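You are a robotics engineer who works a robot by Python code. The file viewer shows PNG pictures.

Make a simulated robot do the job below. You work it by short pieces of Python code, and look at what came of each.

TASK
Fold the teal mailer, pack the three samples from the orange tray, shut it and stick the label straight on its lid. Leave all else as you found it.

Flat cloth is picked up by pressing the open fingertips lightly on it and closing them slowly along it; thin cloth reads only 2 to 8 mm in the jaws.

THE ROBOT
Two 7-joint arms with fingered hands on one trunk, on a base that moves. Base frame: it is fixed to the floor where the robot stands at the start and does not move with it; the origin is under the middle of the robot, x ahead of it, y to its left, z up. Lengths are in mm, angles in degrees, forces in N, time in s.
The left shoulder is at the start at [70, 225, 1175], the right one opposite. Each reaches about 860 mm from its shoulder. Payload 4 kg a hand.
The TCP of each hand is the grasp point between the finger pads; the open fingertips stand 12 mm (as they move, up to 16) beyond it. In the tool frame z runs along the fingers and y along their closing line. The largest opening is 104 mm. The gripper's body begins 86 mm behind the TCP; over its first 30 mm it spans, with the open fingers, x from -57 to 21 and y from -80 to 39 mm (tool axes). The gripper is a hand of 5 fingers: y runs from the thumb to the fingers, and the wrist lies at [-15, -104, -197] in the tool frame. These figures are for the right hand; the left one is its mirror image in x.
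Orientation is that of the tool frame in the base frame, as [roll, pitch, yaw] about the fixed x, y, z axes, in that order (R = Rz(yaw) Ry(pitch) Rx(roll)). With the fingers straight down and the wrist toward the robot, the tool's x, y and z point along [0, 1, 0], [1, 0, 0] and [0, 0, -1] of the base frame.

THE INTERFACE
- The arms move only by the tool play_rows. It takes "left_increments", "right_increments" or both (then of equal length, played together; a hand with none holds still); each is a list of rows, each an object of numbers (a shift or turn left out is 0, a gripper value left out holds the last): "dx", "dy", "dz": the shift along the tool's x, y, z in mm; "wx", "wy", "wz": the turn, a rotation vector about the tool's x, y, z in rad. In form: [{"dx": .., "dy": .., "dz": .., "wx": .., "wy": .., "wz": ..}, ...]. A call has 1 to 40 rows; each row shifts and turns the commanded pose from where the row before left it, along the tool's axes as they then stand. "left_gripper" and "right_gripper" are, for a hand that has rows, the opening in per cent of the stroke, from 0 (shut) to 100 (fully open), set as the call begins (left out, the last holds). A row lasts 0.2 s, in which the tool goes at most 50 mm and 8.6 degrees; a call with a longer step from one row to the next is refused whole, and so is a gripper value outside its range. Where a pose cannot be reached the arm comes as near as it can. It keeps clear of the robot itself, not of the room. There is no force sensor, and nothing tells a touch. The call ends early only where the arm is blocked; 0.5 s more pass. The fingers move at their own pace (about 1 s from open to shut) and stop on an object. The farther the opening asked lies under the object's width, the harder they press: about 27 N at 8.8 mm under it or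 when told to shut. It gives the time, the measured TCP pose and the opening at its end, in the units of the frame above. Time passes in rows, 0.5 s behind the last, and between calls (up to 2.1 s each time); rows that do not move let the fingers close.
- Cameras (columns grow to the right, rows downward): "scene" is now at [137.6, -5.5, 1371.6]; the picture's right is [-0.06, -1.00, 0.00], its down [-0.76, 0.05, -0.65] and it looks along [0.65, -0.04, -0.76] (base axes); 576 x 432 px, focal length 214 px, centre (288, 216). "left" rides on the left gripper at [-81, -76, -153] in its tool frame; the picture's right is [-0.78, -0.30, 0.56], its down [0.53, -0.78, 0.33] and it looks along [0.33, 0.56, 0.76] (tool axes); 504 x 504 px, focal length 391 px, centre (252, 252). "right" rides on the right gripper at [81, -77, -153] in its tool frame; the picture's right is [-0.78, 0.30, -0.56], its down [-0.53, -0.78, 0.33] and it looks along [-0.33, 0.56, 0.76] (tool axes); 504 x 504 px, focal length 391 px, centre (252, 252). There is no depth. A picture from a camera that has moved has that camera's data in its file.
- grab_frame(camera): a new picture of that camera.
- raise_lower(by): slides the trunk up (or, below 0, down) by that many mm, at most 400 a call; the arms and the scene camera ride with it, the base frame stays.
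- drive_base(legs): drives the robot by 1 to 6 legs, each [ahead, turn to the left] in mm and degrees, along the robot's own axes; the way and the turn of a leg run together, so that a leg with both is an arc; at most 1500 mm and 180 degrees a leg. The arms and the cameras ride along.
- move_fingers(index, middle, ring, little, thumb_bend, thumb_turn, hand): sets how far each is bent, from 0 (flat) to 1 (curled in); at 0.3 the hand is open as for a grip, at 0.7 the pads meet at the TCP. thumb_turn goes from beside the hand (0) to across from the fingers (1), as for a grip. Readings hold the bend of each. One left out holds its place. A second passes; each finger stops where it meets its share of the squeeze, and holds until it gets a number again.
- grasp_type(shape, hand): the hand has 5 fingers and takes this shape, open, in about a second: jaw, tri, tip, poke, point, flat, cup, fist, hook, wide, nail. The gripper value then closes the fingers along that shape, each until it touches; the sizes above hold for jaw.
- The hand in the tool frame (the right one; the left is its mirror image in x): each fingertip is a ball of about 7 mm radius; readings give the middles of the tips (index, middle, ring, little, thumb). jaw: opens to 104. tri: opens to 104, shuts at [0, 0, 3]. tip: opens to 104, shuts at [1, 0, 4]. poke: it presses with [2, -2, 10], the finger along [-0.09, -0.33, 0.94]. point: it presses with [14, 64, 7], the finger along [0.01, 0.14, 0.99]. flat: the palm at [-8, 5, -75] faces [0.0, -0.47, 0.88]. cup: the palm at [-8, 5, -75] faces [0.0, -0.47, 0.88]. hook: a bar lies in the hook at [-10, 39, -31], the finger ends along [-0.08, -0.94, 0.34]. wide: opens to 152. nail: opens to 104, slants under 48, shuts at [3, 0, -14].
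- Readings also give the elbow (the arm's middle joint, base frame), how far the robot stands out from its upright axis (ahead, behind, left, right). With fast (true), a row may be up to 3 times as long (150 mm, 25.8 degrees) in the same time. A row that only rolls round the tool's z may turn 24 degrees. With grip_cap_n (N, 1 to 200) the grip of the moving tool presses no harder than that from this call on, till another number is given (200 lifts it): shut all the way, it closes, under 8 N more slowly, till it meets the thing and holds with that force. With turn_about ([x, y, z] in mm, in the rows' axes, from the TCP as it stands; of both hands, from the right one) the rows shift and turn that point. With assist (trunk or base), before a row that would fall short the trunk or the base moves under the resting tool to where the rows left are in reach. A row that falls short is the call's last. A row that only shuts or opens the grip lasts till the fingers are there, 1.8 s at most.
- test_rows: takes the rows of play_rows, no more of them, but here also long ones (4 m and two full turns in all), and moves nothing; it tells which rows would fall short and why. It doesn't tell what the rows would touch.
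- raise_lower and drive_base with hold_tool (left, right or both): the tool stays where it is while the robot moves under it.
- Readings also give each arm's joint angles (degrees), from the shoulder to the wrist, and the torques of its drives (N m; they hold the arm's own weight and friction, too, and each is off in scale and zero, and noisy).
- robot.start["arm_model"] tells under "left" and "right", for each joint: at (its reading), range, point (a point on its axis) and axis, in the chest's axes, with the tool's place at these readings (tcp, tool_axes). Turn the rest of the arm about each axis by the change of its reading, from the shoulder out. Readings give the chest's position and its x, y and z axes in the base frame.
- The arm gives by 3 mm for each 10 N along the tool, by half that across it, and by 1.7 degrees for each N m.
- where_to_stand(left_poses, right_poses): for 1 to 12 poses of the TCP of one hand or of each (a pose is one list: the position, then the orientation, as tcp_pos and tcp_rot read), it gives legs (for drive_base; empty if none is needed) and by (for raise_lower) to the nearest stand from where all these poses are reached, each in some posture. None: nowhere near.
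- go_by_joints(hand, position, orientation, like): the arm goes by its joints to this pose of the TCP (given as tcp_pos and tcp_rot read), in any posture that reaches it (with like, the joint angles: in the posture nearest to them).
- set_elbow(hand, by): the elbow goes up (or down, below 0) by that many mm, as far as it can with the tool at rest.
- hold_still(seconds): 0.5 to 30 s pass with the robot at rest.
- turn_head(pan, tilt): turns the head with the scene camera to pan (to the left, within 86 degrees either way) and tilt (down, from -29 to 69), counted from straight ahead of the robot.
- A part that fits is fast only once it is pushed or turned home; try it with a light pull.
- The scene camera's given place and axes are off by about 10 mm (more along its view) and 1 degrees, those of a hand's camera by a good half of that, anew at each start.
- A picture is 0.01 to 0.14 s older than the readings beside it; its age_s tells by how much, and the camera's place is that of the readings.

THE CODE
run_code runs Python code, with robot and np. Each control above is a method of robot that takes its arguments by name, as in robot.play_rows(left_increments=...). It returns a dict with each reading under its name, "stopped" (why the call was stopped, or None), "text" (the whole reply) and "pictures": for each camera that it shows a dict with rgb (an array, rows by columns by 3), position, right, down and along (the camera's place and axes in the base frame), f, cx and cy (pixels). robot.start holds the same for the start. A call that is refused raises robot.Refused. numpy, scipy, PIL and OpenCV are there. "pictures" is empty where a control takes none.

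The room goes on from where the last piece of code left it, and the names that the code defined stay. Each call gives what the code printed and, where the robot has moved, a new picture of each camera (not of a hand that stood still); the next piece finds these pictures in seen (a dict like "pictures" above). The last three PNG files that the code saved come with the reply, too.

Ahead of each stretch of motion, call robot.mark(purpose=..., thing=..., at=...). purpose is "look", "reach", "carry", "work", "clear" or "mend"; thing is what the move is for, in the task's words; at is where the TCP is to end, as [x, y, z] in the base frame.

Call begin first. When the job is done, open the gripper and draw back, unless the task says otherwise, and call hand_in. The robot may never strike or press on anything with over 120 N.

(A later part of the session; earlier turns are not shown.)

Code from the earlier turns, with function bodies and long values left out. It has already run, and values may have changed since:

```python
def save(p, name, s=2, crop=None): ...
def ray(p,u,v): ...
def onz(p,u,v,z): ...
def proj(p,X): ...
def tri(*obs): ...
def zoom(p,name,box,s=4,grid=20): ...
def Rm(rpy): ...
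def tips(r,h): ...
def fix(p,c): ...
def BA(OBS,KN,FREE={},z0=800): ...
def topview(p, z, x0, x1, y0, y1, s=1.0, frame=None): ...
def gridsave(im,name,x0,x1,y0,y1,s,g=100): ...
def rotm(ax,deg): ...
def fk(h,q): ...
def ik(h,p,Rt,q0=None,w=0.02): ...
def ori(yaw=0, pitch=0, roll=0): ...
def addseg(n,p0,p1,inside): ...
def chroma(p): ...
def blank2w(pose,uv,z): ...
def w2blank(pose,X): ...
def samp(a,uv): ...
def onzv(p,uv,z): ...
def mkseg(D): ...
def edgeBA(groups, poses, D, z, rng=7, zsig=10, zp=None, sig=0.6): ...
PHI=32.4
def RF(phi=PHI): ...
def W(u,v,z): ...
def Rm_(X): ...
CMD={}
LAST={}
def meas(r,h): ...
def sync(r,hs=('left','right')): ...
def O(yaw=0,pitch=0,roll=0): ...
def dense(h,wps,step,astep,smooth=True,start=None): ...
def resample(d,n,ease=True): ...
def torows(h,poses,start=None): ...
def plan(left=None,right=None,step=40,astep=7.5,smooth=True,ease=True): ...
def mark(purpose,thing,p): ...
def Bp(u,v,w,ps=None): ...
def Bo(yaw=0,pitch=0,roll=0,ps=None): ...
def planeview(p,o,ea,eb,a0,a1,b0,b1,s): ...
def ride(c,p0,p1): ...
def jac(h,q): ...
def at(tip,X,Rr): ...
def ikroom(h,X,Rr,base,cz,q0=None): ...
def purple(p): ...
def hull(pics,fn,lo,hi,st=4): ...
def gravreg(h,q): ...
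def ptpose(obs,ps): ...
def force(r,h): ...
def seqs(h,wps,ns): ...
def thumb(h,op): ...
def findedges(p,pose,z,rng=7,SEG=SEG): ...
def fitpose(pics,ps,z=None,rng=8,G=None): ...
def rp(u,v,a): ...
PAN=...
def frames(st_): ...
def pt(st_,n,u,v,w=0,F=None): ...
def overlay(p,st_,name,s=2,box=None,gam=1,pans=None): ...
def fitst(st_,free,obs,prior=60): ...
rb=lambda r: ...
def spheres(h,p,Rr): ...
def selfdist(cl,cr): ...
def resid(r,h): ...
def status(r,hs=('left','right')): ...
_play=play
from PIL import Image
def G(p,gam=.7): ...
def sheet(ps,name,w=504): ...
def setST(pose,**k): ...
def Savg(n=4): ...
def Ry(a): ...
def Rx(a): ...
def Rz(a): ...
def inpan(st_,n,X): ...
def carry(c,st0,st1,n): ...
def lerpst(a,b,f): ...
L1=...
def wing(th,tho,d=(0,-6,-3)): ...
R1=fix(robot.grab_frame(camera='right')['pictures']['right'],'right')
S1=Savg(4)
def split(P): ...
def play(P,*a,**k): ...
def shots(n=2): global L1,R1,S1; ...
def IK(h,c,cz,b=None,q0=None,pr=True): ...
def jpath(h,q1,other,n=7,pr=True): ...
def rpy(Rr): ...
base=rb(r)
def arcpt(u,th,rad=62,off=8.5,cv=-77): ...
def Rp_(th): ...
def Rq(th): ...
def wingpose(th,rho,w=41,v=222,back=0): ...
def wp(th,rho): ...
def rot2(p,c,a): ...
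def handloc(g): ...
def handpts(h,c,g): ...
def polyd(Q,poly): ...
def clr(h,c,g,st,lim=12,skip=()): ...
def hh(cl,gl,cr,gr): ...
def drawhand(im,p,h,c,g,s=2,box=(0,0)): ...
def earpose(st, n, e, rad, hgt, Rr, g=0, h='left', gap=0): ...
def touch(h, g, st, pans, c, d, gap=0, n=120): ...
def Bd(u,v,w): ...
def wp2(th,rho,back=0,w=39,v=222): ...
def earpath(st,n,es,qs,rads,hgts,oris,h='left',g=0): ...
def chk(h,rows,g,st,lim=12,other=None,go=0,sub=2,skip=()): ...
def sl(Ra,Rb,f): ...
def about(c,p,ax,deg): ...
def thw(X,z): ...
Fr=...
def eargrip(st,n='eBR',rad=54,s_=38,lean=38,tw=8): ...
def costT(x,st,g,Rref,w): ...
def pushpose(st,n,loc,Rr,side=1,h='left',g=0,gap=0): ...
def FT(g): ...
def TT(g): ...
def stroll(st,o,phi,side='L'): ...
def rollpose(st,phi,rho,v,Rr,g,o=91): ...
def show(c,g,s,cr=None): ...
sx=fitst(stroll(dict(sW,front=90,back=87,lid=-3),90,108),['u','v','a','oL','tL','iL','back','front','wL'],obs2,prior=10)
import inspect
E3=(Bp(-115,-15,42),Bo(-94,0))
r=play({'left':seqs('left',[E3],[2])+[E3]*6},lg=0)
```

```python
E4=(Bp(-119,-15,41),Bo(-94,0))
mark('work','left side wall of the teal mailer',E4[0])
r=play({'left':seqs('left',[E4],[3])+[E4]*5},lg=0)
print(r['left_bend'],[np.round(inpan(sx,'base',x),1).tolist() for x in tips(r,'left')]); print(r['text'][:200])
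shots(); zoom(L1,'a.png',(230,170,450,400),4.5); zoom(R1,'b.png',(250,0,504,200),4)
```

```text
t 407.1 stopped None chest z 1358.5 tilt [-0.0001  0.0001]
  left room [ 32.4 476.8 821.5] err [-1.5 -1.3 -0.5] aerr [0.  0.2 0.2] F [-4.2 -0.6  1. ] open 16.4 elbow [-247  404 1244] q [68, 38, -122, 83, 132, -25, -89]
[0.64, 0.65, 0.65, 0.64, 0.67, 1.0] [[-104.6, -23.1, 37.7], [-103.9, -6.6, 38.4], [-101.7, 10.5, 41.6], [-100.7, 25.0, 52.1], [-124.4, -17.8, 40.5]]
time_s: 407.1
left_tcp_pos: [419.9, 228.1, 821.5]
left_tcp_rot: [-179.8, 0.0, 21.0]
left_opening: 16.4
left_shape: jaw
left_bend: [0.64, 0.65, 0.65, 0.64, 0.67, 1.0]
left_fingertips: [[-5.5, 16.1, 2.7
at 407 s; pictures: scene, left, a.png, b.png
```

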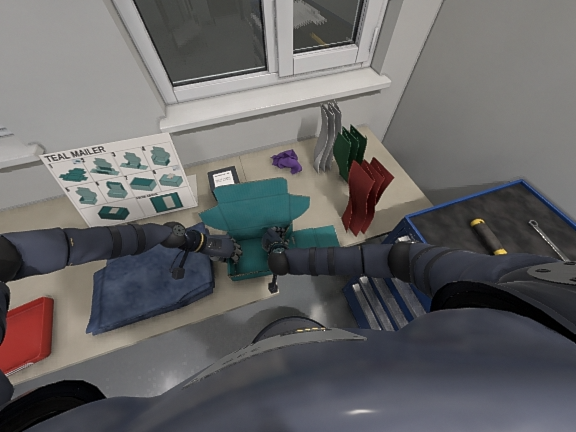

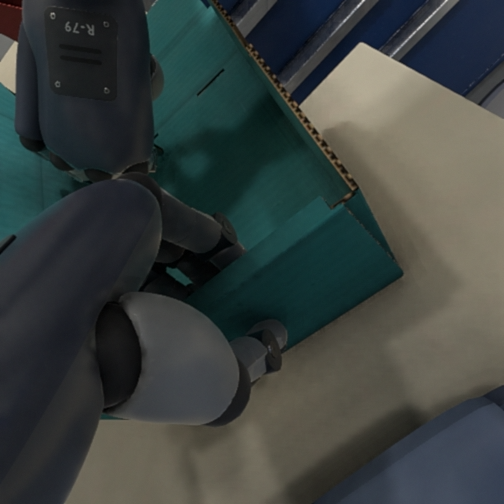

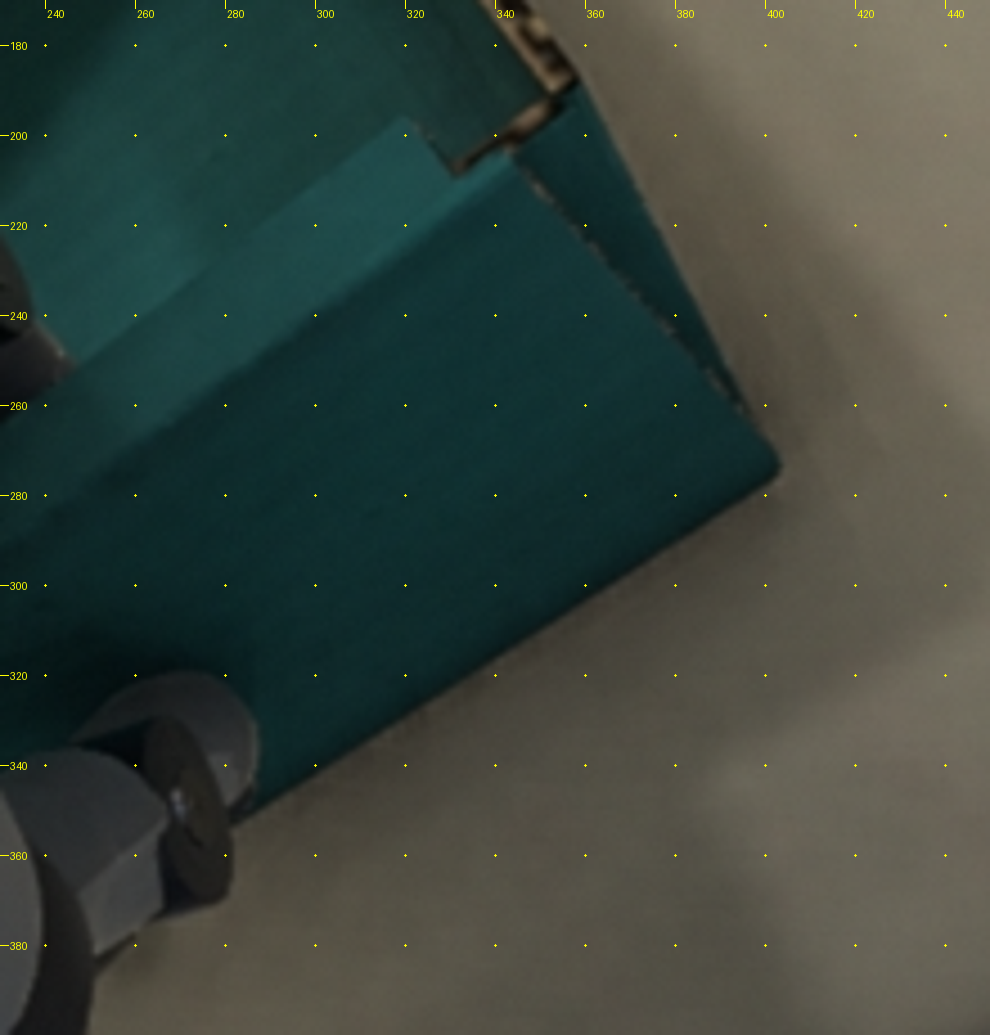

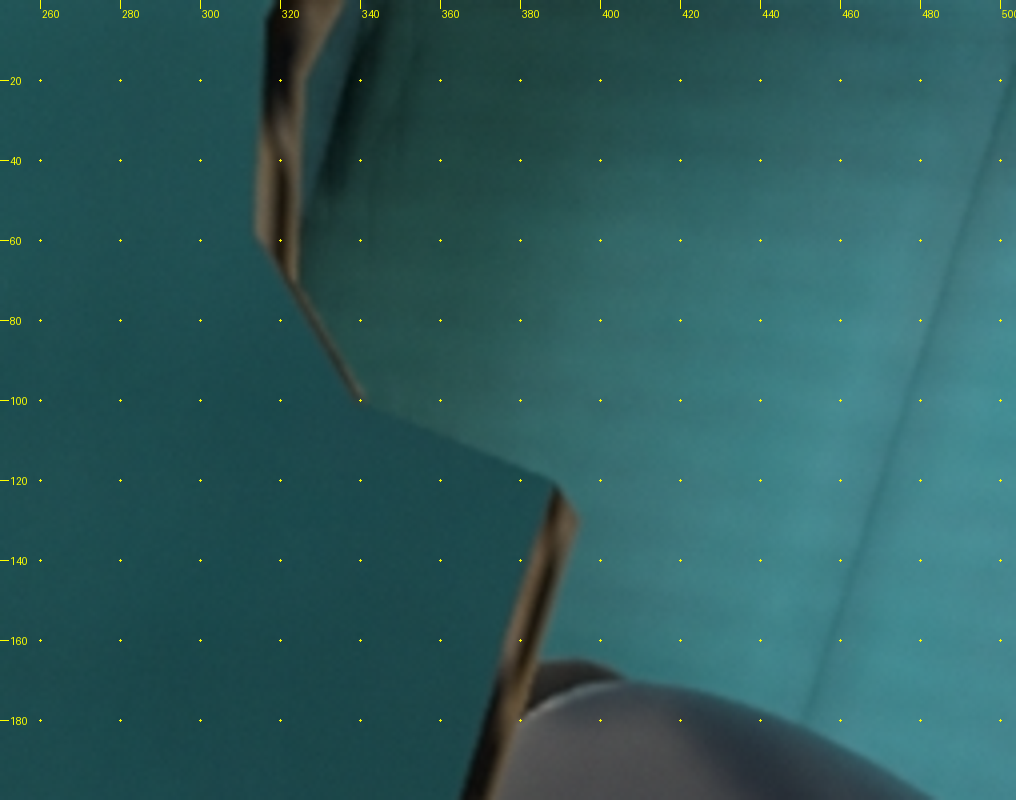

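```python
zoom(L1,'a.png',(130,0,330,200),5)
obs=[(L1,('base',-122,-77,-1.5),(403,274)),(L1,('oL',-199,-77,-1.5),(343,204)),(L1,('front',-117.5,-153,0),(356,187)),(L1,('base',115.3,-24.5,1.5),(198,96)),(L1,('base',115.3,-55.5,1.5),(223,69))]
s=fitst(sx,['u','v','a','oL','front','z'],obs)
s.update(tL=88,iL=88)
overlay(L1,s,'b.png',2); overlay(S1,s,'c.png',5,(170,140,370,300))
```

```text
{'u': 164.1, 'v': 474.6, 'a': -7.8, 'oL': 91.0, 'front': 84.9, 'z': -3.2} res [-0.1 -1.8 -0.2  0.1  0.5  0.9 -1.  -1.3  0.1  0.4]
at 407 s; pictures: a.png, b.png, c.png
```

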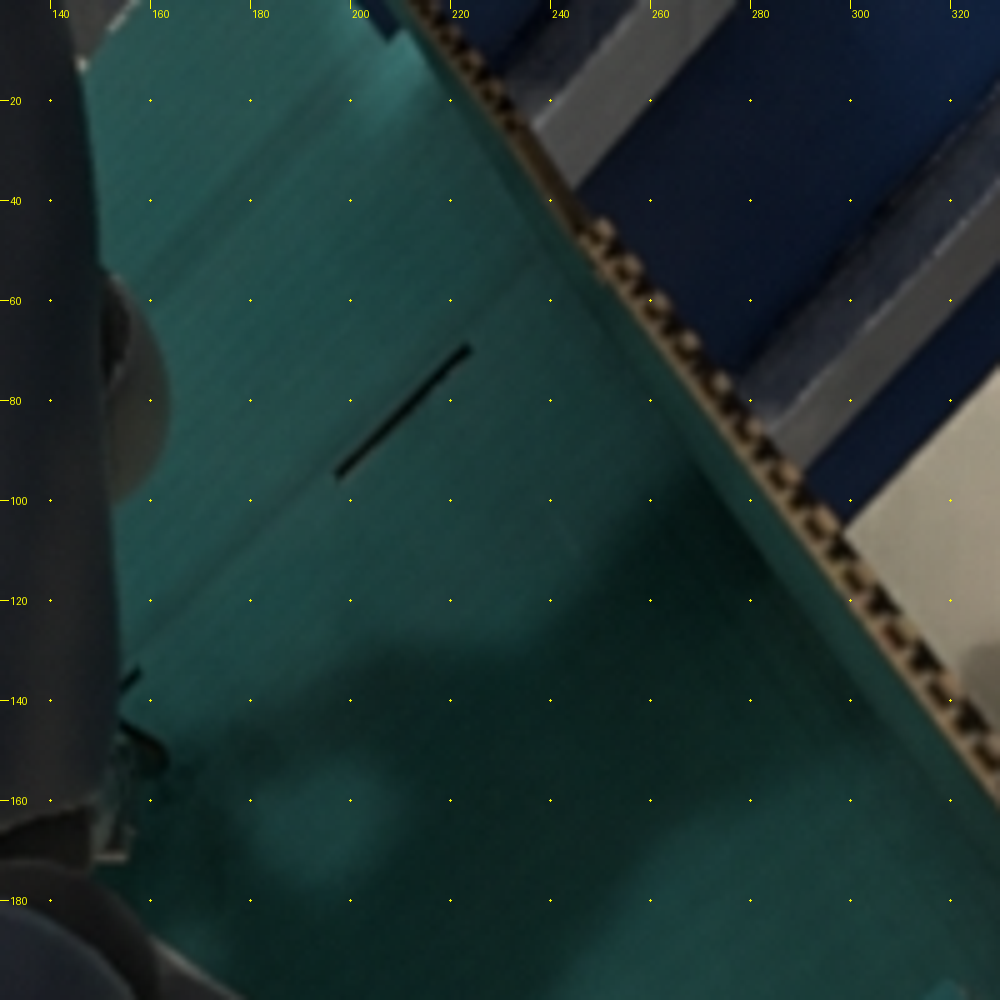

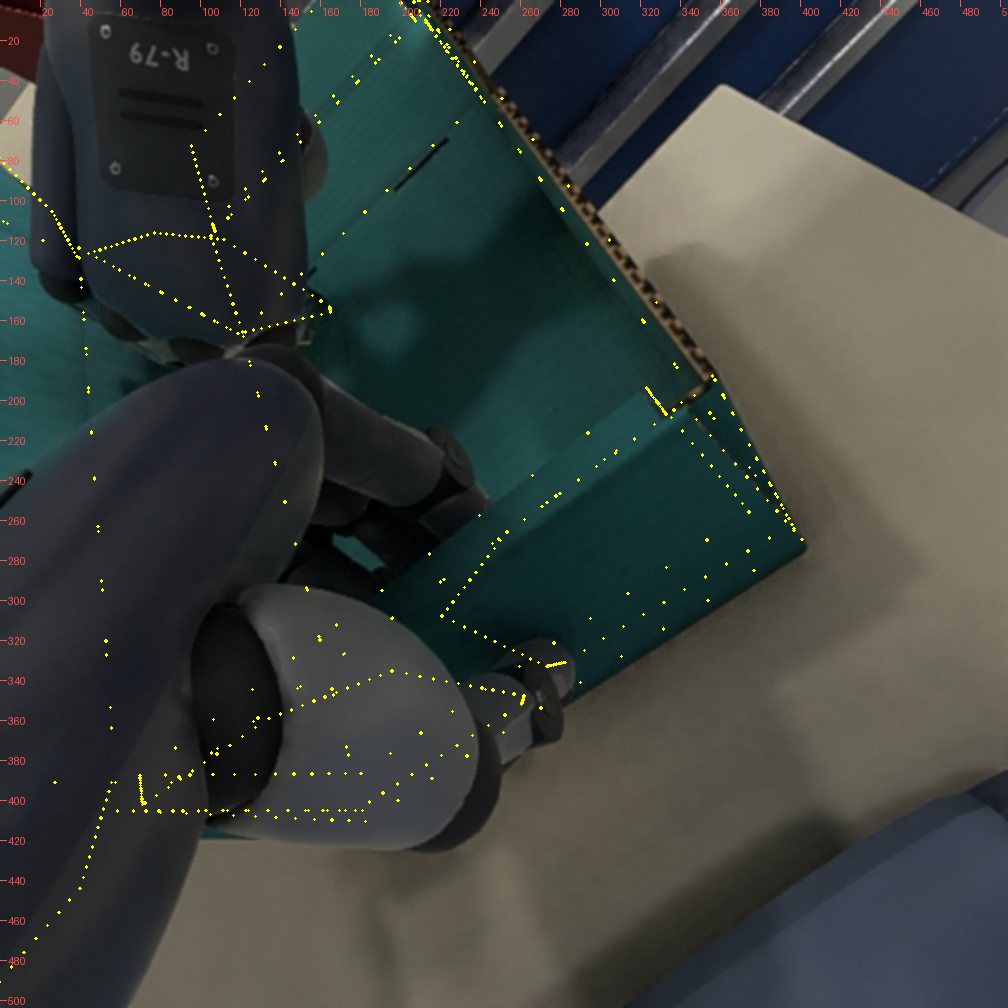

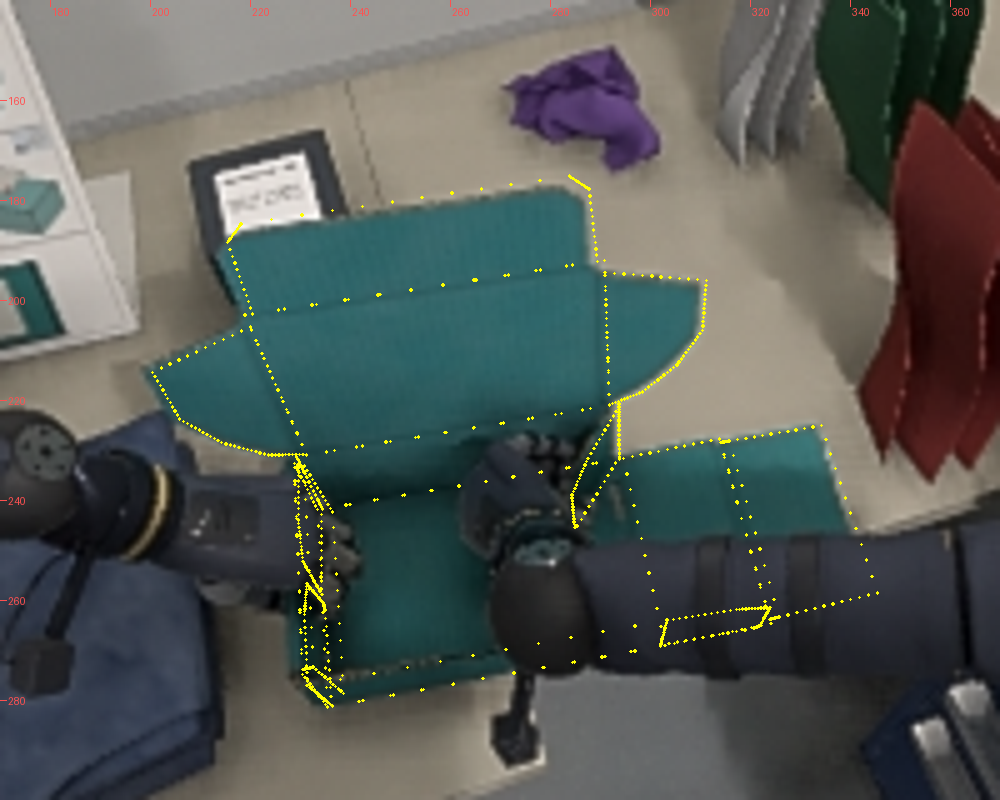

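```python
print(r['text']); print([k for k in r])
s2=dict(s); s2.update(u=160,v=476,z=0)
overlay(R1,s2,'a.png',4,(250,0,504,200),0.7)
print(inpan(s2,'base',R1['position']), inpan(s2,'base',L1['position']))
print([np.round(inpan(s2,'base',x),1).tolist() for x in tips(r,'left')],[np.round(inpan(s2,'base',x),1).tolist() for x in tips(r,'right')])
```

```text
time_s: 407.1
left_tcp_pos: [419.9, 228.1, 821.5]
left_tcp_rot: [-179.8, 0.0, 21.0]
left_opening: 16.4
left_shape: jaw
left_bend: [0.64, 0.65, 0.65, 0.64, 0.67, 1.0]
left_fingertips: [[-5.5, 16.1, 2.7], [11.0, 15.7, 2.0], [28.2, 16.7, -1.2], [42.7, 16.7, -11.7], [-1.6, -4.0, 0.0]]
left_joint angles: [67.8, 38.1, -122.3, 83.4, 131.8, -25.1, -89.2]
left_joint torques: [16.92, -0.03, 4.93, 0.8, 0.71, 0.39, -0.07]
left_elbow: [208.4, 424.7, 1243.9]
right_tcp_pos: [548.4, 70.1, 802.2]
right_tcp_rot: [-163.7, 42.1, 177.1]
right_opening: 0.0
right_shape: jaw
right_bend: [0.73, 0.74, 0.73, 0.72, 0.62, 1.0]
right_fingertips: [[5.0, -5.6, 1.1], [-11.8, -6.0, -0.6], [-25.7, -4.6, -2.2], [-42.9, 2.4, -12.7], [-4.0, -16.9, 2.5]]
right_joint angles: [27.2, 17.0, -82.0, 84.9, -18.0, -66.9, 21.1]
right_joint torques: [9.09, -3.61, 2.52, 4.7, -0.06, 0.93, 0.12]
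right_elbow: [449.2, -259.1, 1072.5]
left joints allow a turn about the tool's z of: [150.0, -60.0]
trunk travel left (down, up): [-853.0, 87.0]
robot x, y, heading: [113.9, -92.6, 26.9]
stands out: [494.0, 270.0, 496.0, 371.0]
chest position: [114.1, -90.0, 1358.5]
chest axes: [[0.8907, 0.4546, 0.0], [-0.4546, 0.8907, -0.0001], [-0.0001, 0.0001, 1.0]]
head pan, tilt: [-12.1, 58.0]
['stopped', 'text', 'time_s', 'left_tcp_pos', 'left_tcp_rot', 'left_opening', 'left_shape', 'left_bend', 'left_fingertips', 'left_joint angles', 'left_joint torques', 'left_elbow', 'right_tcp_pos', 'right_tcp_rot', 'right_opening', 'right_shape', 'right_bend', 'right_fingertips', 'right_joint angles', 'right_joint torques', 'right_elbow', "left joints allow a turn about the tool's z of", 'trunk travel left (down, up)', 'robot x, y, heading', 'stands out', 'chest position', 'chest axes', 'head pan, tilt', 'pictures']
[  19.62334175 -124.69290093   84.13958654] [-194.74985374  -84.82414371  190.23620124]
[[-110.8, -23.1, 37.7], [-110.2, -6.6, 38.4], [-108.1, 10.5, 41.6], [-107.1, 25.0, 52.1], [-130.6, -17.9, 40.5]] [[73.8, 28.3, 18.2], [78.9, 38.3, 30.8], [81.8, 47.6, 41.0], [76.6, 58.6, 58.5], [86.3, 27.9, 25.6]]
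at 407 s; pictures: a.png
```

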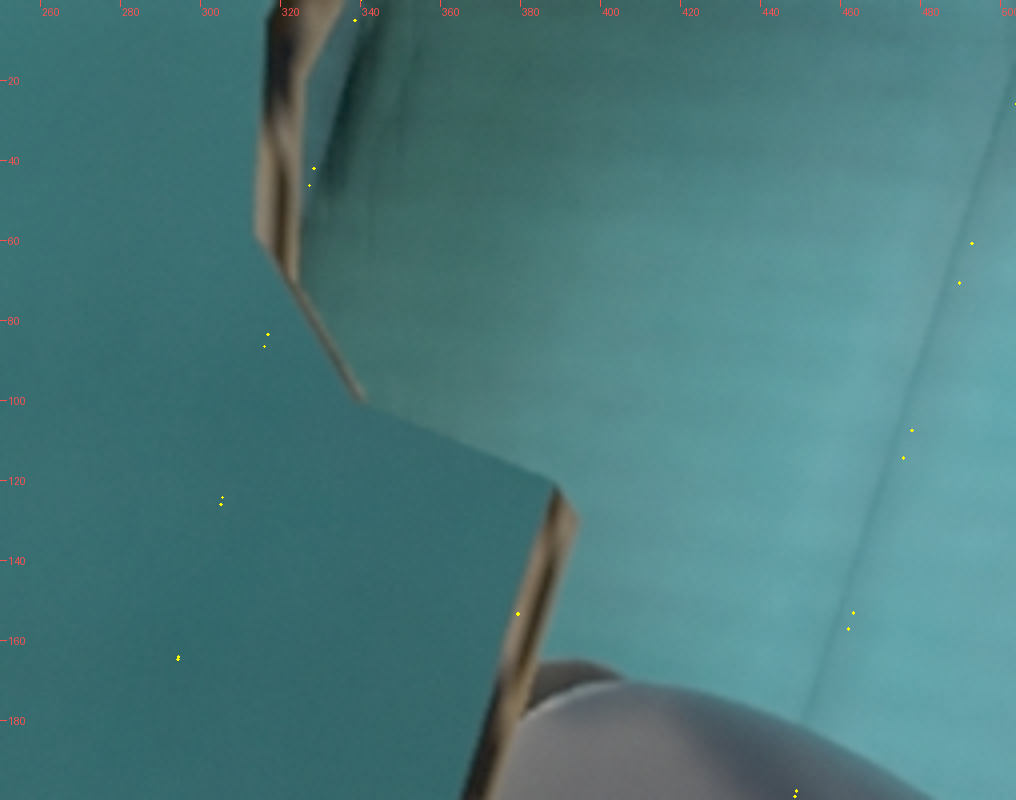

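```python
E5=(Bp(-119,-15,30),Bo(-94,0))
mark('work','left side wall of the teal mailer, tabs into the slots',E5[0])
L0=L1
r=play({'left':seqs('left',[E5],[3])+[E5]},lg=0)
print(r['left_bend'],[np.round(inpan(s2,'base',x),1).tolist() for x in tips(r,'left')])
shots(); zoom(L1,'a.png',(230,170,450,400),4.5)
```

```text
t 408.1 stopped None chest z 1359.3 tilt [-0.0016 -0.0007]
  left room [ 33.1 477.1 819.3] err [-0.7 -0.9  8.3] aerr [ 0.2 -0.4  0.1] F [-7.7 -1.2 17. ] open 16.2 elbow [-243  400 1242] q [66, 38, -121, 82, 132, -26, -90]
[0.64, 0.65, 0.65, 0.64, 0.67, 1.0] [[-111.0, -23.0, 36.3], [-110.5, -6.4, 36.6], [-109.9, 10.6, 39.1], [-106.5, 25.4, 50.3], [-128.8, -17.3, 38.3]]
at 408 s; pictures: scene, a.png
```

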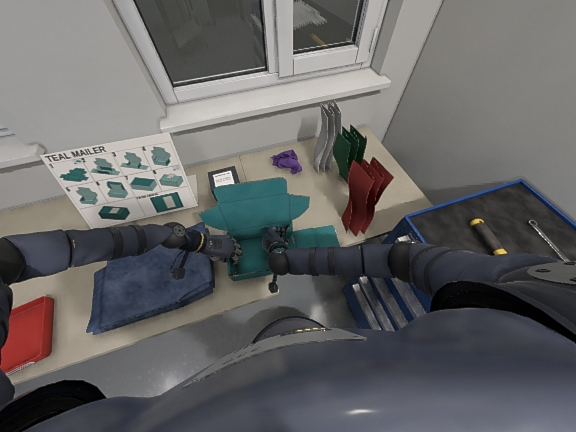

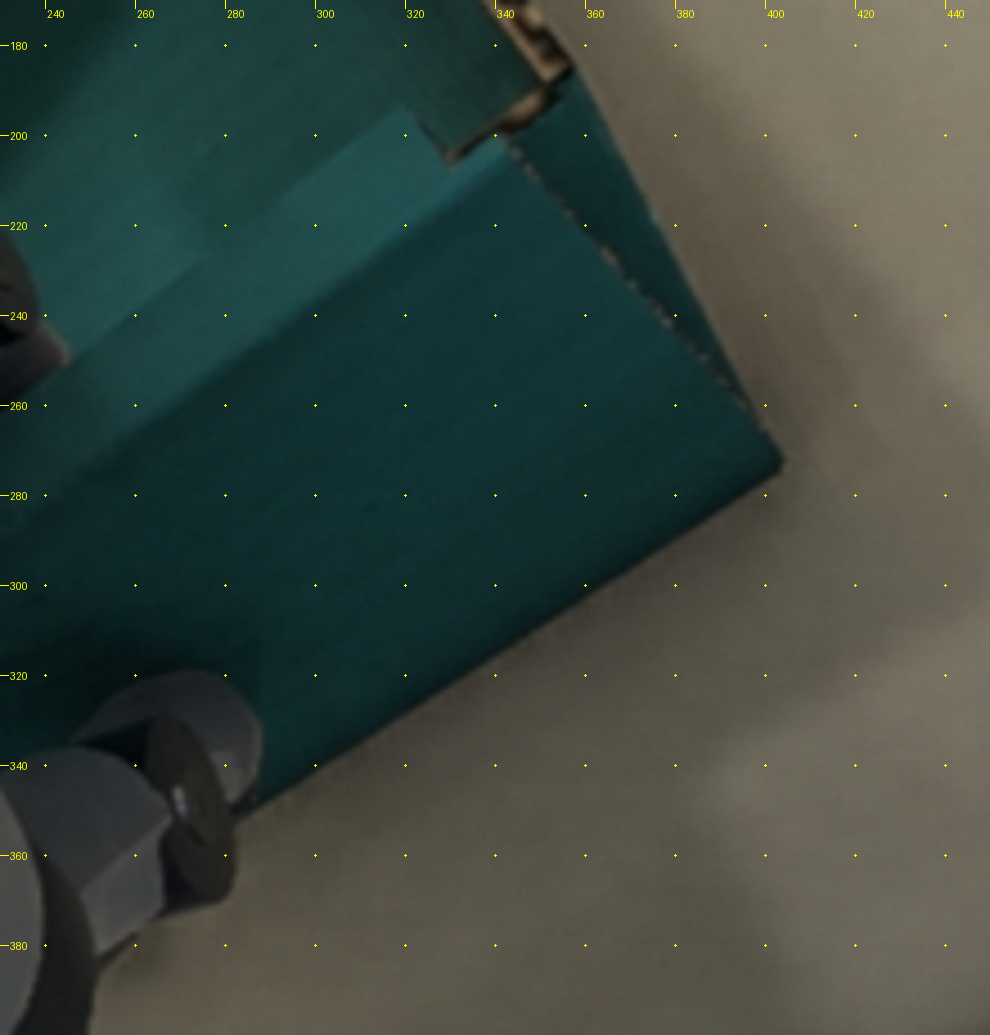

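```python
E6=(Bp(-115,-15,41),Bo(-94,0))
mark('work','left side wall of the teal mailer, check that it is locked',E6[0])
r=play({'left':seqs('left',[E6],[2])+[E6]},lg=42)
print(r['left_bend'],[np.round(inpan(s2,'base',x),1).tolist() for x in tips(r,'left')])
shots(); zoom(L1,'a.png',(230,170,450,400),4.5)
```

```text
t 409.2 stopped None chest z 1359.0 tilt [-0.0001 -0.0001]
  left room [ 38.2 477.2 822.6] err [ 0.4 -0.3  0.6] aerr [0.2 0.1 0. ] F [-0.9  0.3  1.5] open 41.9 elbow [-244  405 1244] q [68, 38, -122, 84, 131, -25, -88]
[0.53, 0.53, 0.54, 0.54, 0.55, 1.0] [[-92.2, -23.1, 37.6], [-91.2, -5.8, 37.3], [-90.0, 10.4, 42.1], [-87.2, 24.5, 53.4], [-150.5, -13.4, 39.0]]
at 409 s; pictures: scene, left, a.png
```

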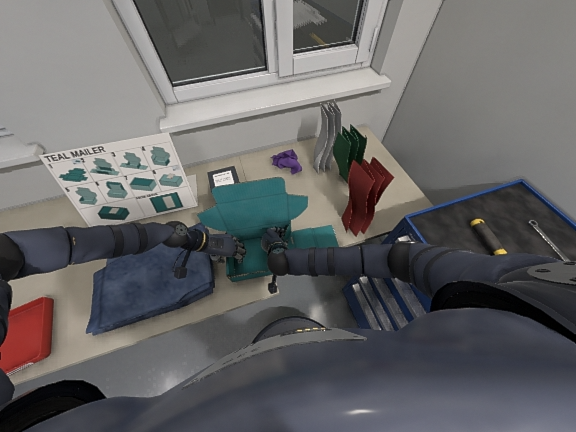

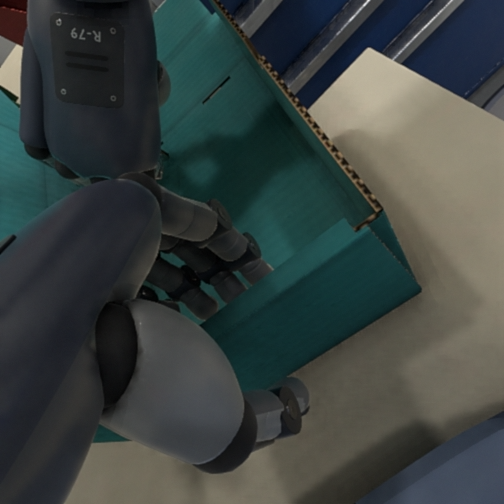

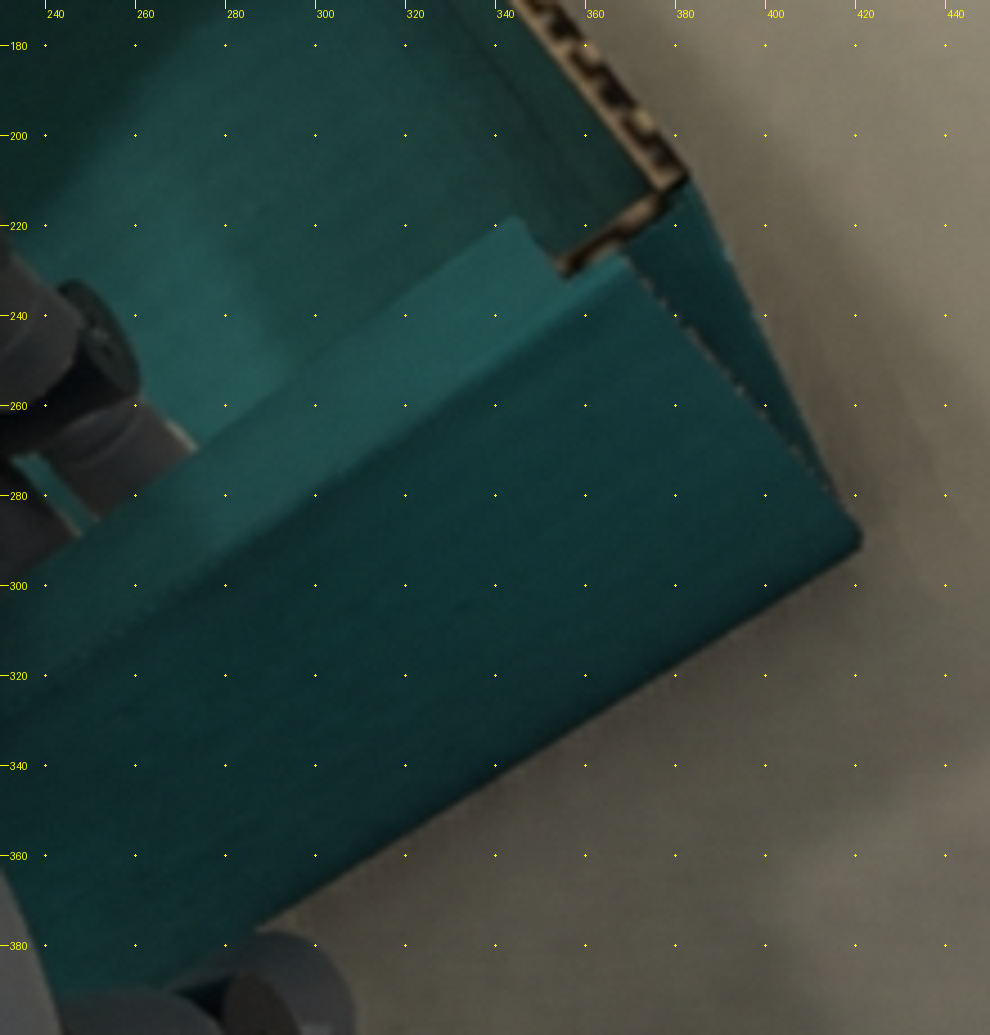

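```python
print([ (n,r_,np.round(p).tolist()) for p,r_,n in handloc(0)][:80])
print(base)
try:
    for c,s_ in Fr: print(inpan(s_,'base',c[0]).round(), s_['eFR'], s_['front'])
except Exception as e: print(e)
```

```text
[('idx0', np.float64(12.0), [6.0, 33.0, -73.0]), ('idx0', np.float64(11.166666666666666), [6.0, 35.0, -58.0]), ('idx0', np.float64(10.333333333333332), [6.0, 37.0, -44.0]), ('idx1', np.float64(9.5), [6.0, 40.0, -29.0]), ('idx1', np.float64(9.166666666666668), [6.0, 35.0, -22.0]), ('idx1', np.float64(8.833333333333332), [6.0, 30.0, -15.0]), ('idx2', np.float64(8.5), [6.0, 26.0, -8.0]), ('idx2', np.float64(8.0), [6.0, 19.0, -4.0]), ('idx2', np.float64(7.5), [6.0, 13.0, 0.0]), ('idxT', 7, [6.0, 7.0, 4.0]), ('mid0', np.float64(12.0), [-11.0, 33.0, -74.0]), ('mid0', np.float64(11.166666666666666), [-11.0, 35.0, -59.0]), ('mid0', np.float64(10.333333333333332), [-11.0, 38.0, -44.0]), ('mid1', np.float64(9.5), [-11.0, 40.0, -29.0]), ('mid1', np.float64(9.166666666666668), [-11.0, 35.0, -22.0]), ('mid1', np.float64(8.833333333333332), [-11.0, 30.0, -15.0]), ('mid2', np.float64(8.5), [-11.0, 26.0, -8.0]), ('mid2', np.float64(8.0), [-11.0, 19.0, -4.0]), ('mid2', np.float64(7.5), [-11.0, 13.0, 0.0]), ('midT', 7, [-11.0, 7.0, 4.0]), ('ring0', np.float64(12.0), [-27.0, 32.0, -76.0]), ('ring0', np.float64(11.166666666666666), [-27.0, 34.0, -62.0]), ('ring0', np.float64(10.333333333333332), [-27.0, 37.0, -47.0]), ('ring1', np.float64(9.5), [-27.0, 39.0, -33.0]), ('ring1', np.float64(9.166666666666668), [-27.0, 35.0, -26.0]), ('ring1', np.float64(8.833333333333332), [-27.0, 30.0, -19.0]), ('ring2', np.float64(8.5), [-27.0, 26.0, -12.0]), ('ring2', np.float64(8.0), [-27.0, 20.0, -8.0]), ('ring2', np.float64(7.5), [-27.0, 14.0, -4.0]), ('ringT', 7, [-27.0, 8.0, 0.0]), ('lit0',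 np.float64(12.0), [-42.0, 28.0, -78.0]), ('lit0', np.float64(11.166666666666666), [-42.0, 31.0, -66.0]), ('lit0', np.float64(10.333333333333332), [-42.0, 33.0, -53.0]), ('lit1', np.float64(9.5), [-42.0, 36.0, -41.0]), ('lit1', np.float64(9.166666666666668), [-42.0, 32.0, -35.0]), ('lit1', np.float64(8.833333333333332), [-42.0, 29.0, -29.0]), ('lit2', np.float64(8.5), [-42.0, 25.0, -23.0]), ('lit2', np.float64(8.0), [-42.0, 20.0, -19.0]), ('lit2', np.float64(7.5), [-42.0, 15.0, -16.0]), ('litT', 7, [-42.0, 10.0, -12.0]), ('th0', np.float64(18.0), [0.0, -22.0, -92.0]), ('th0', np.float64(16.333333333333336), [0.0, -24.0, -77.0]), ('th0', np.float64(14.666666666666668), [0.0, -25.0, -61.0]), ('th1', np.float64(13.0), [0.0, -27.0, -46.0]), ('th1', np.float64(11.833333333333334), [0.0, -24.0, -37.0]), ('th1', np.float64(10.666666666666668), [0.0, -21.0, -28.0]), ('th2', np.float64(9.5), [0.0, -19.0, -19.0]), ('th2', np.float64(8.833333333333334), [0.0, -15.0, -12.0]), ('th2', np.float64(8.166666666666668), [0.0, -12.0, -4.0]), ('thT', 7.5, [0.0, -8.0, 3.0]), ('palm', 18, [0.0, 10.0, -88.0]), ('palm', 20, [0.0, -18.0, -103.0]), ('palm', 18, [-18.0, 10.0, -88.0]), ('palm', 20, [-18.0, -18.0, -103.0]), ('palm', 18, [-36.0, 10.0, -88.0]), ('palm', 20, [-36.0, -18.0, -103.0]), ('flange', 34, [-15.0, -50.0, -125.0]), ('flange2', 34, [-15.0, -77.0, -161.0]), ('wrist', 52, [-15.0, -104.0, -197.0]), ('cam', 26, [81.0, -77.0, -153.0]), ('camarm', 10, [35.0, -80.0, -160.0])]
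(np.float64(139.2154378495943), np.float64(46.551389499624435), 26.9)
[ 166. -133.   35.] 0 70
[ 178. -107.   39.] 25 72
[178. -77.  42.] 50 74
[163. -51.  45.] 75 74
[137. -40.  48.] 100 72
[109. -43.  46.] 125 70
at 409 s; pictures: none, as the robot has not moved
```

```python
obs=[(L1,('base',-122,-77,-1.5),(421.5,290)),(L1,('oL',-199,-77,-1.5),(367.5,226.5)),(L1,('front',-117.5,-153,0),(381,210)),(L1,('base',115.3,-24.5,1.5),(203,104)),(L1,('base',115.3,-55.5,1.5),(230,77))]
s=fitst(s2,['u','v','a','oL','front','z'],obs)
sx=dict(s); sx.update(u=round(s['u']-3,1),v=round(s['v']+1,1),z=0,tL=90,iL=90,oL=90,back=86)
pose=np.array([*W(sx['u'],sx['v'],0)[:2],sx['a']+PHI])
overlay(S1,sx,'a.png',5,(170,140,370,300))
H1=(Bp(-116,-15,97),Bo(-92,0)); H2=(Bp(-60,-14,95),Bo(-85,0)); H3=(Bp(-38,-12,50),Bo(-80,0)); H4=(Bp(-36,-12,0),Bo(-80,0))
for c in (H1,H2,H3,H4): print(clr('left',c,0,sx,25),hh(c,0,CMD['right'],0)); IK('left',c,1358,q0=[68,38,-122,84,131,-25,-88])
```

```text
{'u': 159.7, 'v': 475.2, 'a': -7.4, 'oL': 91.2, 'front': 85.0, 'z': -3.8} res [ 0.3 -0.3 -0.2  0.2  0.1  0.1  0.2 -0.7 -0.3  0.6]
{'eFL': (16, 'idxT'), 'eBL': (24, 'ringT'), 'oL': (7, 'thT'), 'tL': (6, 'thT'), 'iL': (7, 'idxT')} (74, 'mid1', 'palm')
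left [66, 46, -109, 94, 109, -32, -67] e 0.0 elbow [-280  377 1252] wrist [ -61  508 1075]
{} (25, 'idx1', 'palm')
left [66, 40, -110, 96, 92, -26, -42] e 0.0 elbow [-251  395 1243] wrist [  -8  490 1073]
{} (-9, 'mid1', 'palm')
left [57, 35, -106, 89, 82, -23, -33] e 0.1 elbow [-228  387 1202] wrist [  12  480 1028]
{'base': (-8, 'idx2'), 'oL': (23, 'flange'), 'tL': (17, 'flange'), 'iL': (18, 'flange'), 'table': (-9, 'idxT')} (-11, 'ring0', 'idx0')
left [57, 29, -113, 79, 96, -16, -45] e 0.1 elbow [-198  395 1189] wrist [ 14 479 978]
at 409 s; pictures: a.png
```

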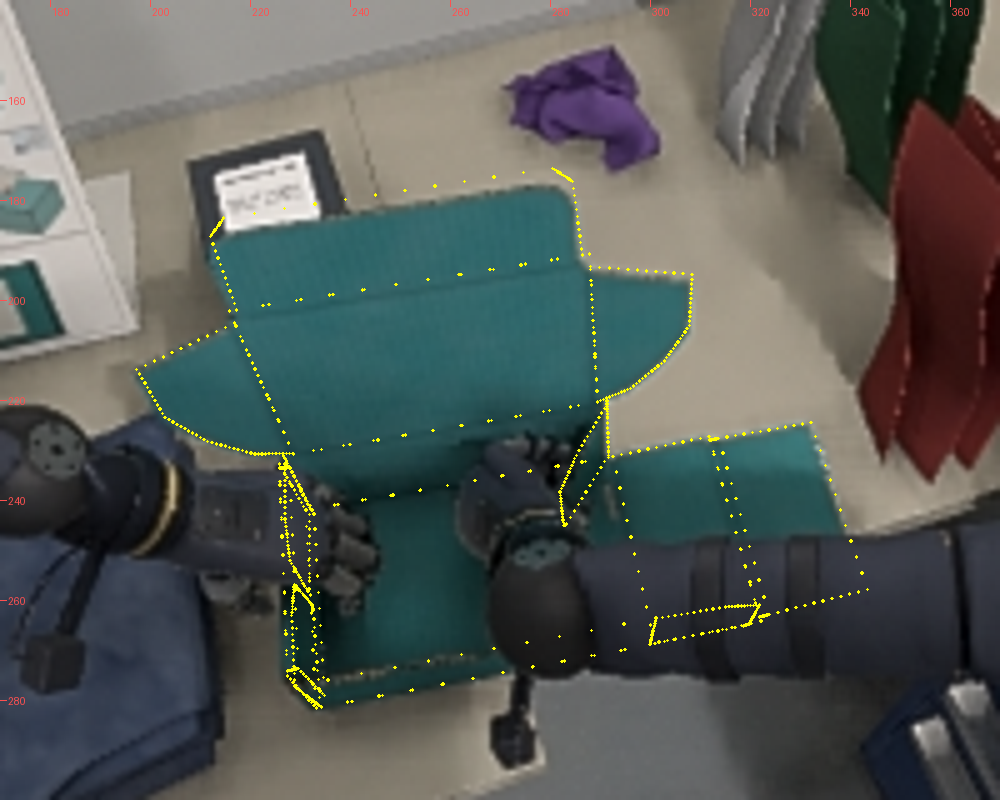

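```python
H1=(Bp(-116,-15,99),Bo(-92,0)); H2=(Bp(-66,-14,97),Bo(-88,0)); H3=(Bp(-58,-12,55),Bo(-84,0)); H4=(Bp(-57,-12,14),Bo(-84,0)); H5=(Bp(-57,-12,0),Bo(-84,0))
for c in (H1,H2,H3,H4,H5): print(clr('left',c,0,sx,25),hh(c,0,CMD['right'],0))
P1=plan(left=[H1],step=30); 
c0=CMD['left']; CMD['left']=H1
P2={'left':seqs('left',[[H2,H3,H4],H5],[6,2])}
chk('left',P2['left'],0,sx,10,CMD['right']); CMD['left']=c0
```

```text
{'eFL': (18, 'idxT'), 'oL': (9, 'thT'), 'tL': (8, 'idxT'), 'iL': (9, 'idxT')} (75, 'mid1', 'palm')
{} (31, 'idx1', 'palm')
{'tL': (21, 'th1'), 'iL': (20, 'th1')} (8, 'mid1', 'palm')
{'base': (3, 'idxT'), 'eFL': (21, 'th1'), 'oL': (24, 'th0'), 'tL': (16, 'th0'), 'iL': (14, 'th0'), 'table': (5, 'idxT')} (5, 'ring0', 'idx0')
{'base': (-8, 'idx2'), 'eFL': (21, 'th0'), 'oL': (14, 'flange'), 'tL': (10, 'flange'), 'iL': (12, 'flange'), 'table': (-9, 'idxT')} (7, 'ring0', 'idx0')
0 [-104  -15   99] {'oL': (9, 'thT'), 'tL': (7, 'thT'), 'iL': (9, 'thT')} (64, 'mid1', 'palm') wrist [ -49  505 1077]
1 [-76 -14  97] {} (41, 'mid1', 'palm') wrist [ -23  498 1075]
2 [-63 -13  80] {} (20, 'mid1', 'palm') wrist [ -10  493 1058]
3 [-58 -12  54] {} (8, 'mid1', 'palm') wrist [  -6  489 1032]
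4 [-57 -12  26] {} (4, 'ring1', 'idx0') wrist [  -5  489 1004]
5 [-57 -12  14] {'base': (3, 'idxT'), 'table': (5, 'idxT')} (5, 'ring0', 'idx0') wrist [ -5 489 992]
6 [-57 -12   7] {'base': (-4, 'idxT'), 'table': (-2, 'idxT')} (7, 'ring0', 'idx0') wrist [ -5 489 985]
7 [-57 -12   0] {'base': (-8, 'idx2'), 'table': (-9, 'idxT')} (7, 'ring0', 'idx0') wrist [ -5 489 978]
at 409 s; pictures: none, as the robot has not moved
```

```python
H1=(Bp(-116,-15,102),Bo(-92,0)); H2=(Bp(-70,-14,102),Bo(-88,0)); H3=(Bp(-62,-12,60),Bo(-84,0)); H4=(Bp(-61,-12,14),Bo(-84,0)); H5=(Bp(-61,-12,0),Bo(-84,0))
mark('reach','floor of the teal mailer, to hold it down',H5[0])
r=play(plan(left=[H1],step=30),quiet=True)
r=play({'left':seqs('left',[[H2,H3,H4],H5],[6,2])},lg=0)
status(r,['right']); shots(); overlay(S1,sx,'a.png',5,(170,140,370,300))
```

```text
t 412.3 stopped None chest z 1360.1 tilt [-0.0027 -0.0013]
  left room [ 93.2 475.7 795.9] err [-1.5  3.6 14.9] aerr [0.2 0.7 0.4] F [-11.2  -1.9  35.8] open 0.0 elbow [-200  412 1223] q [65, 29, -124, 80, 120, -14, -66]
t 412.3 stopped None chest z 1360.1 tilt [-0.0027 -0.0013]
  right room [232.3 498.9 802.6] err [-0.3 -2.4 -1.5] aerr [0.2 0.1 0.3] F [0.8 2.4 0.9] open 0.0 elbow [ 457  241 1073] q [27, 17, -82, 85, -18, -66, 21]
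at 412 s; pictures: scene, left, a.png
```

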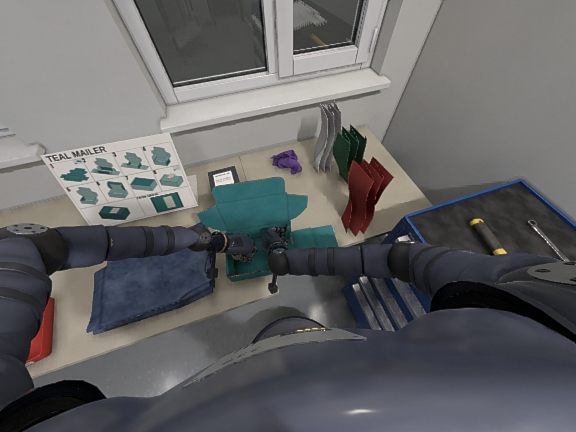

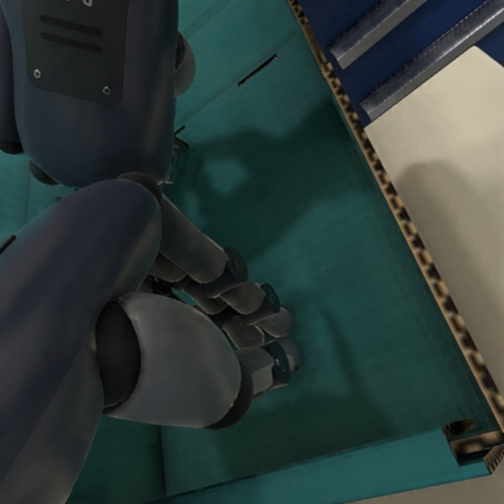

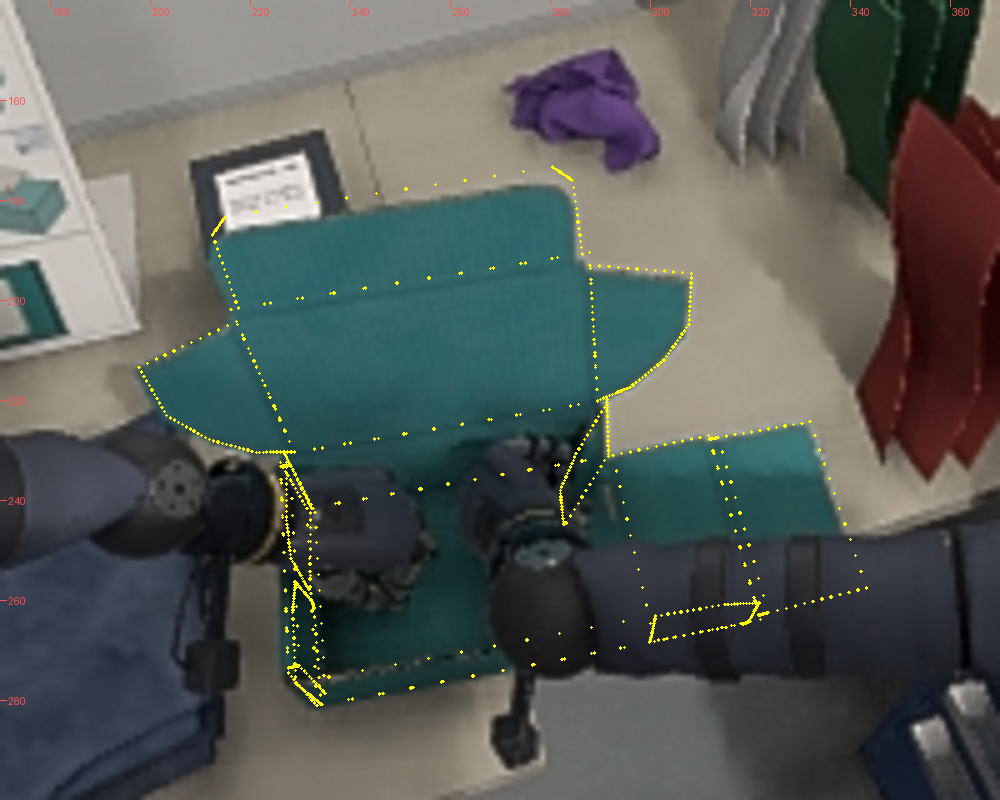

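```python
print(r['left_bend'],r['left_fingertips']);print([np.round(inpan(sx,'base',x),1).tolist() for x in tips(r,'left')])
print(clr('left',meas(r,'left'),0,sx,25))
overlay(L1,sx,'a.png',2,None,0.7)
```

```text
[0.7, 0.71, 0.71, 0.71, 0.69, 1.0] [[-5.5, 3.4, 4.8], [11.5, 2.8, 3.6], [28.1, 3.6, 0.2], [43.4, 5.7, -12.0], [-2.1, -12.5, 3.6]]
[[-59.0, -13.7, 10.0], [-61.4, 3.1, 11.3], [-62.5, 19.7, 14.8], [-61.9, 35.1, 27.0], [-75.1, -12.1, 11.4]]
{'base': (4, 'idxT'), 'eFL': (15, 'th1'), 'eBL': (24, 'th1'), 'oL': (19, 'th1'), 'tL': (11, 'th0'), 'iL': (9, 'th1'), 'table': (6, 'idxT')}
at 412 s; pictures: a.png
```

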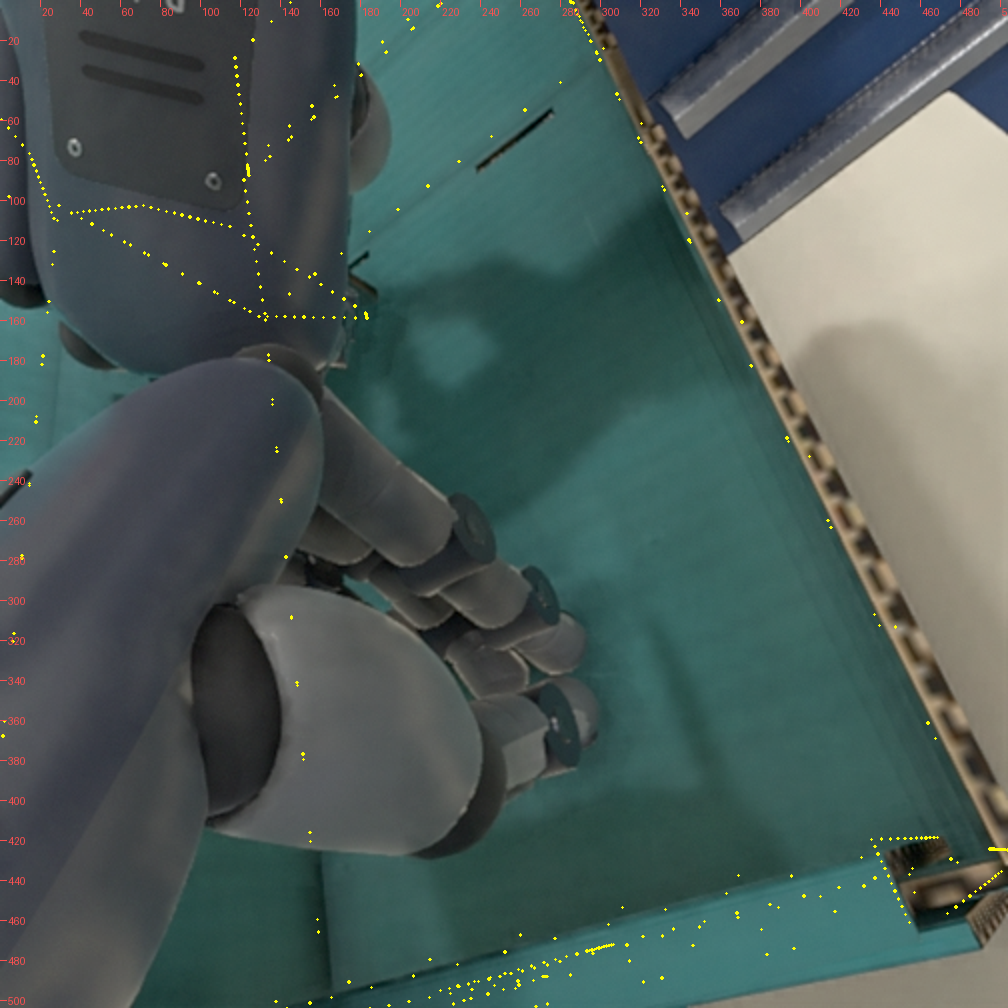

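```python
sx['eBR']=128; sx['eFR']=0; sx['oR']=4
cr=CMD['right']; print(inpan(sx,'base',cr[0]).round(), (frames(sx)['base'][0].T@cr[1]).round(2))
def mv(c,u,v,w,R=None): return (c[0]+Bd(u,v,w),c[1] if R is None else R)
def earangle(c,g,n='eBR'):
    # smallest ear angle the hand allows
    for e in range(128,40,-2):
        s=dict(sx);s[n]=e
        d=clr('right',c,g,s,1).get(n)
        if d is not None and d[0]<=0 and d[1].startswith(('th','palm')): return e,d
    return None
for d in [(0,0,0),(8,-6,8),(18,-14,22),(26,-26,45),(34,-40,70)]:
    c=mv(cr,*d); print(d,earangle(c,50),clr('right',c,50,dict(sx,eBR=90),12),hh(CMD['left'],0,c,50))
Fr=earpath(dict(sx,eBR=64),'eFR',[0,25,50,75,100,122],[85]*6,[50,52,52,52,52,50],[36,38,41,44,46,46],[Bo(y,p) for y,p in zip([15,20,28,36,45,52],[30,29,28,26,24,22])],h='right')
for c,s_ in Fr:
    print(inpan(s_,'base',c[0]).round(), s_['eFR'], clr('right',c,0,s_,15),hh(CMD['left'],0,c,0)); IK('right',c,1358,q0=[27,17,-82,85,-18,-66,21])
```

```text
[72. 35. 23.] [[-0.35 -0.76  0.55]
 [-0.65  0.61  0.44]
 [-0.67 -0.21 -0.71]]
(0, 0, 0) (116, (-1, 'th2')) {'base': (-1, 'idxT'), 'back': (-6, 'lit2'), 'lid': (2, 'lit1'), 'eBR': (10, 'thT'), 'table': (1, 'idxT')} (11, 'ring0', 'idx0')
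(8, -6, 8) (108, (0, 'th2')) {'base': (7, 'idxT'), 'back': (1, 'lit2'), 'lid': (5, 'lit1'), 'eBR': (2, 'thT'), 'table': (9, 'idxT')} (19, 'mid0', 'idx0')
(18, -14, 22) (96, (0, 'thT')) {'back': (10, 'lit2'), 'lid': (10, 'lit2'), 'eBR': (-2, 'thT')} (29, 'mid0', 'idx0')
(26, -26, 45) None {} (43, 'mid0', 'idx0')
(34, -40, 70) None {} (58, 'mid0', 'idx1')
[ 168. -116.   33.] 0 {'eFR': (0, 'ring2')} (180, 'idx0', 'idx1')
right [5, 46, -86, 103, -71, -61, 115] e 0.0 elbow [ 593   94 1114] wrist [348 154 932]
[180. -90.  37.] 25 {'eFR': (0, 'idx1')} (181, 'idx0', 'idx1')
right [8, 49, -84, 104, -70, -52, 116] e 0.0 elbow [ 610  104 1131] wrist [378 184 940]
[177. -63.  42.] 50 {'eFR': (0, 'idx1')} (170, 'idx0', 'idx1')
right [10, 52, -80, 103, -70, -39, 116] e 0.0 elbow [ 619  114 1142] wrist [403 224 949]
[161. -39.  48.] 75 {'eFR': (0, 'idx2')} (149, 'idx0', 'idx1')
right [-14, 37, -35, 102, -13, -6, 36] e 0.0 elbow [ 555   25 1093] wrist [411 266 960]
[136. -25.  51.] 100 {'eFR': (0, 'idx2'), 'eBR': (5, 'ring2')} (121, 'idx0', 'idx1')
right [1, 44, -52, 100, -7, -7, 39] e 0.0 elbow [ 587   92 1109] wrist [407 304 969]
[111. -26.  51.] 122 {'eFR': (0, 'idx2'), 'eBR': (11, 'litT')} (94, 'idx0', 'idx1')
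right [14, 45, -66, 99, -3, -8, 39] e 0.0 elbow [ 596  140 1121] wrist [394 325 975]
at 412 s; pictures: none, as the robot has not moved
```

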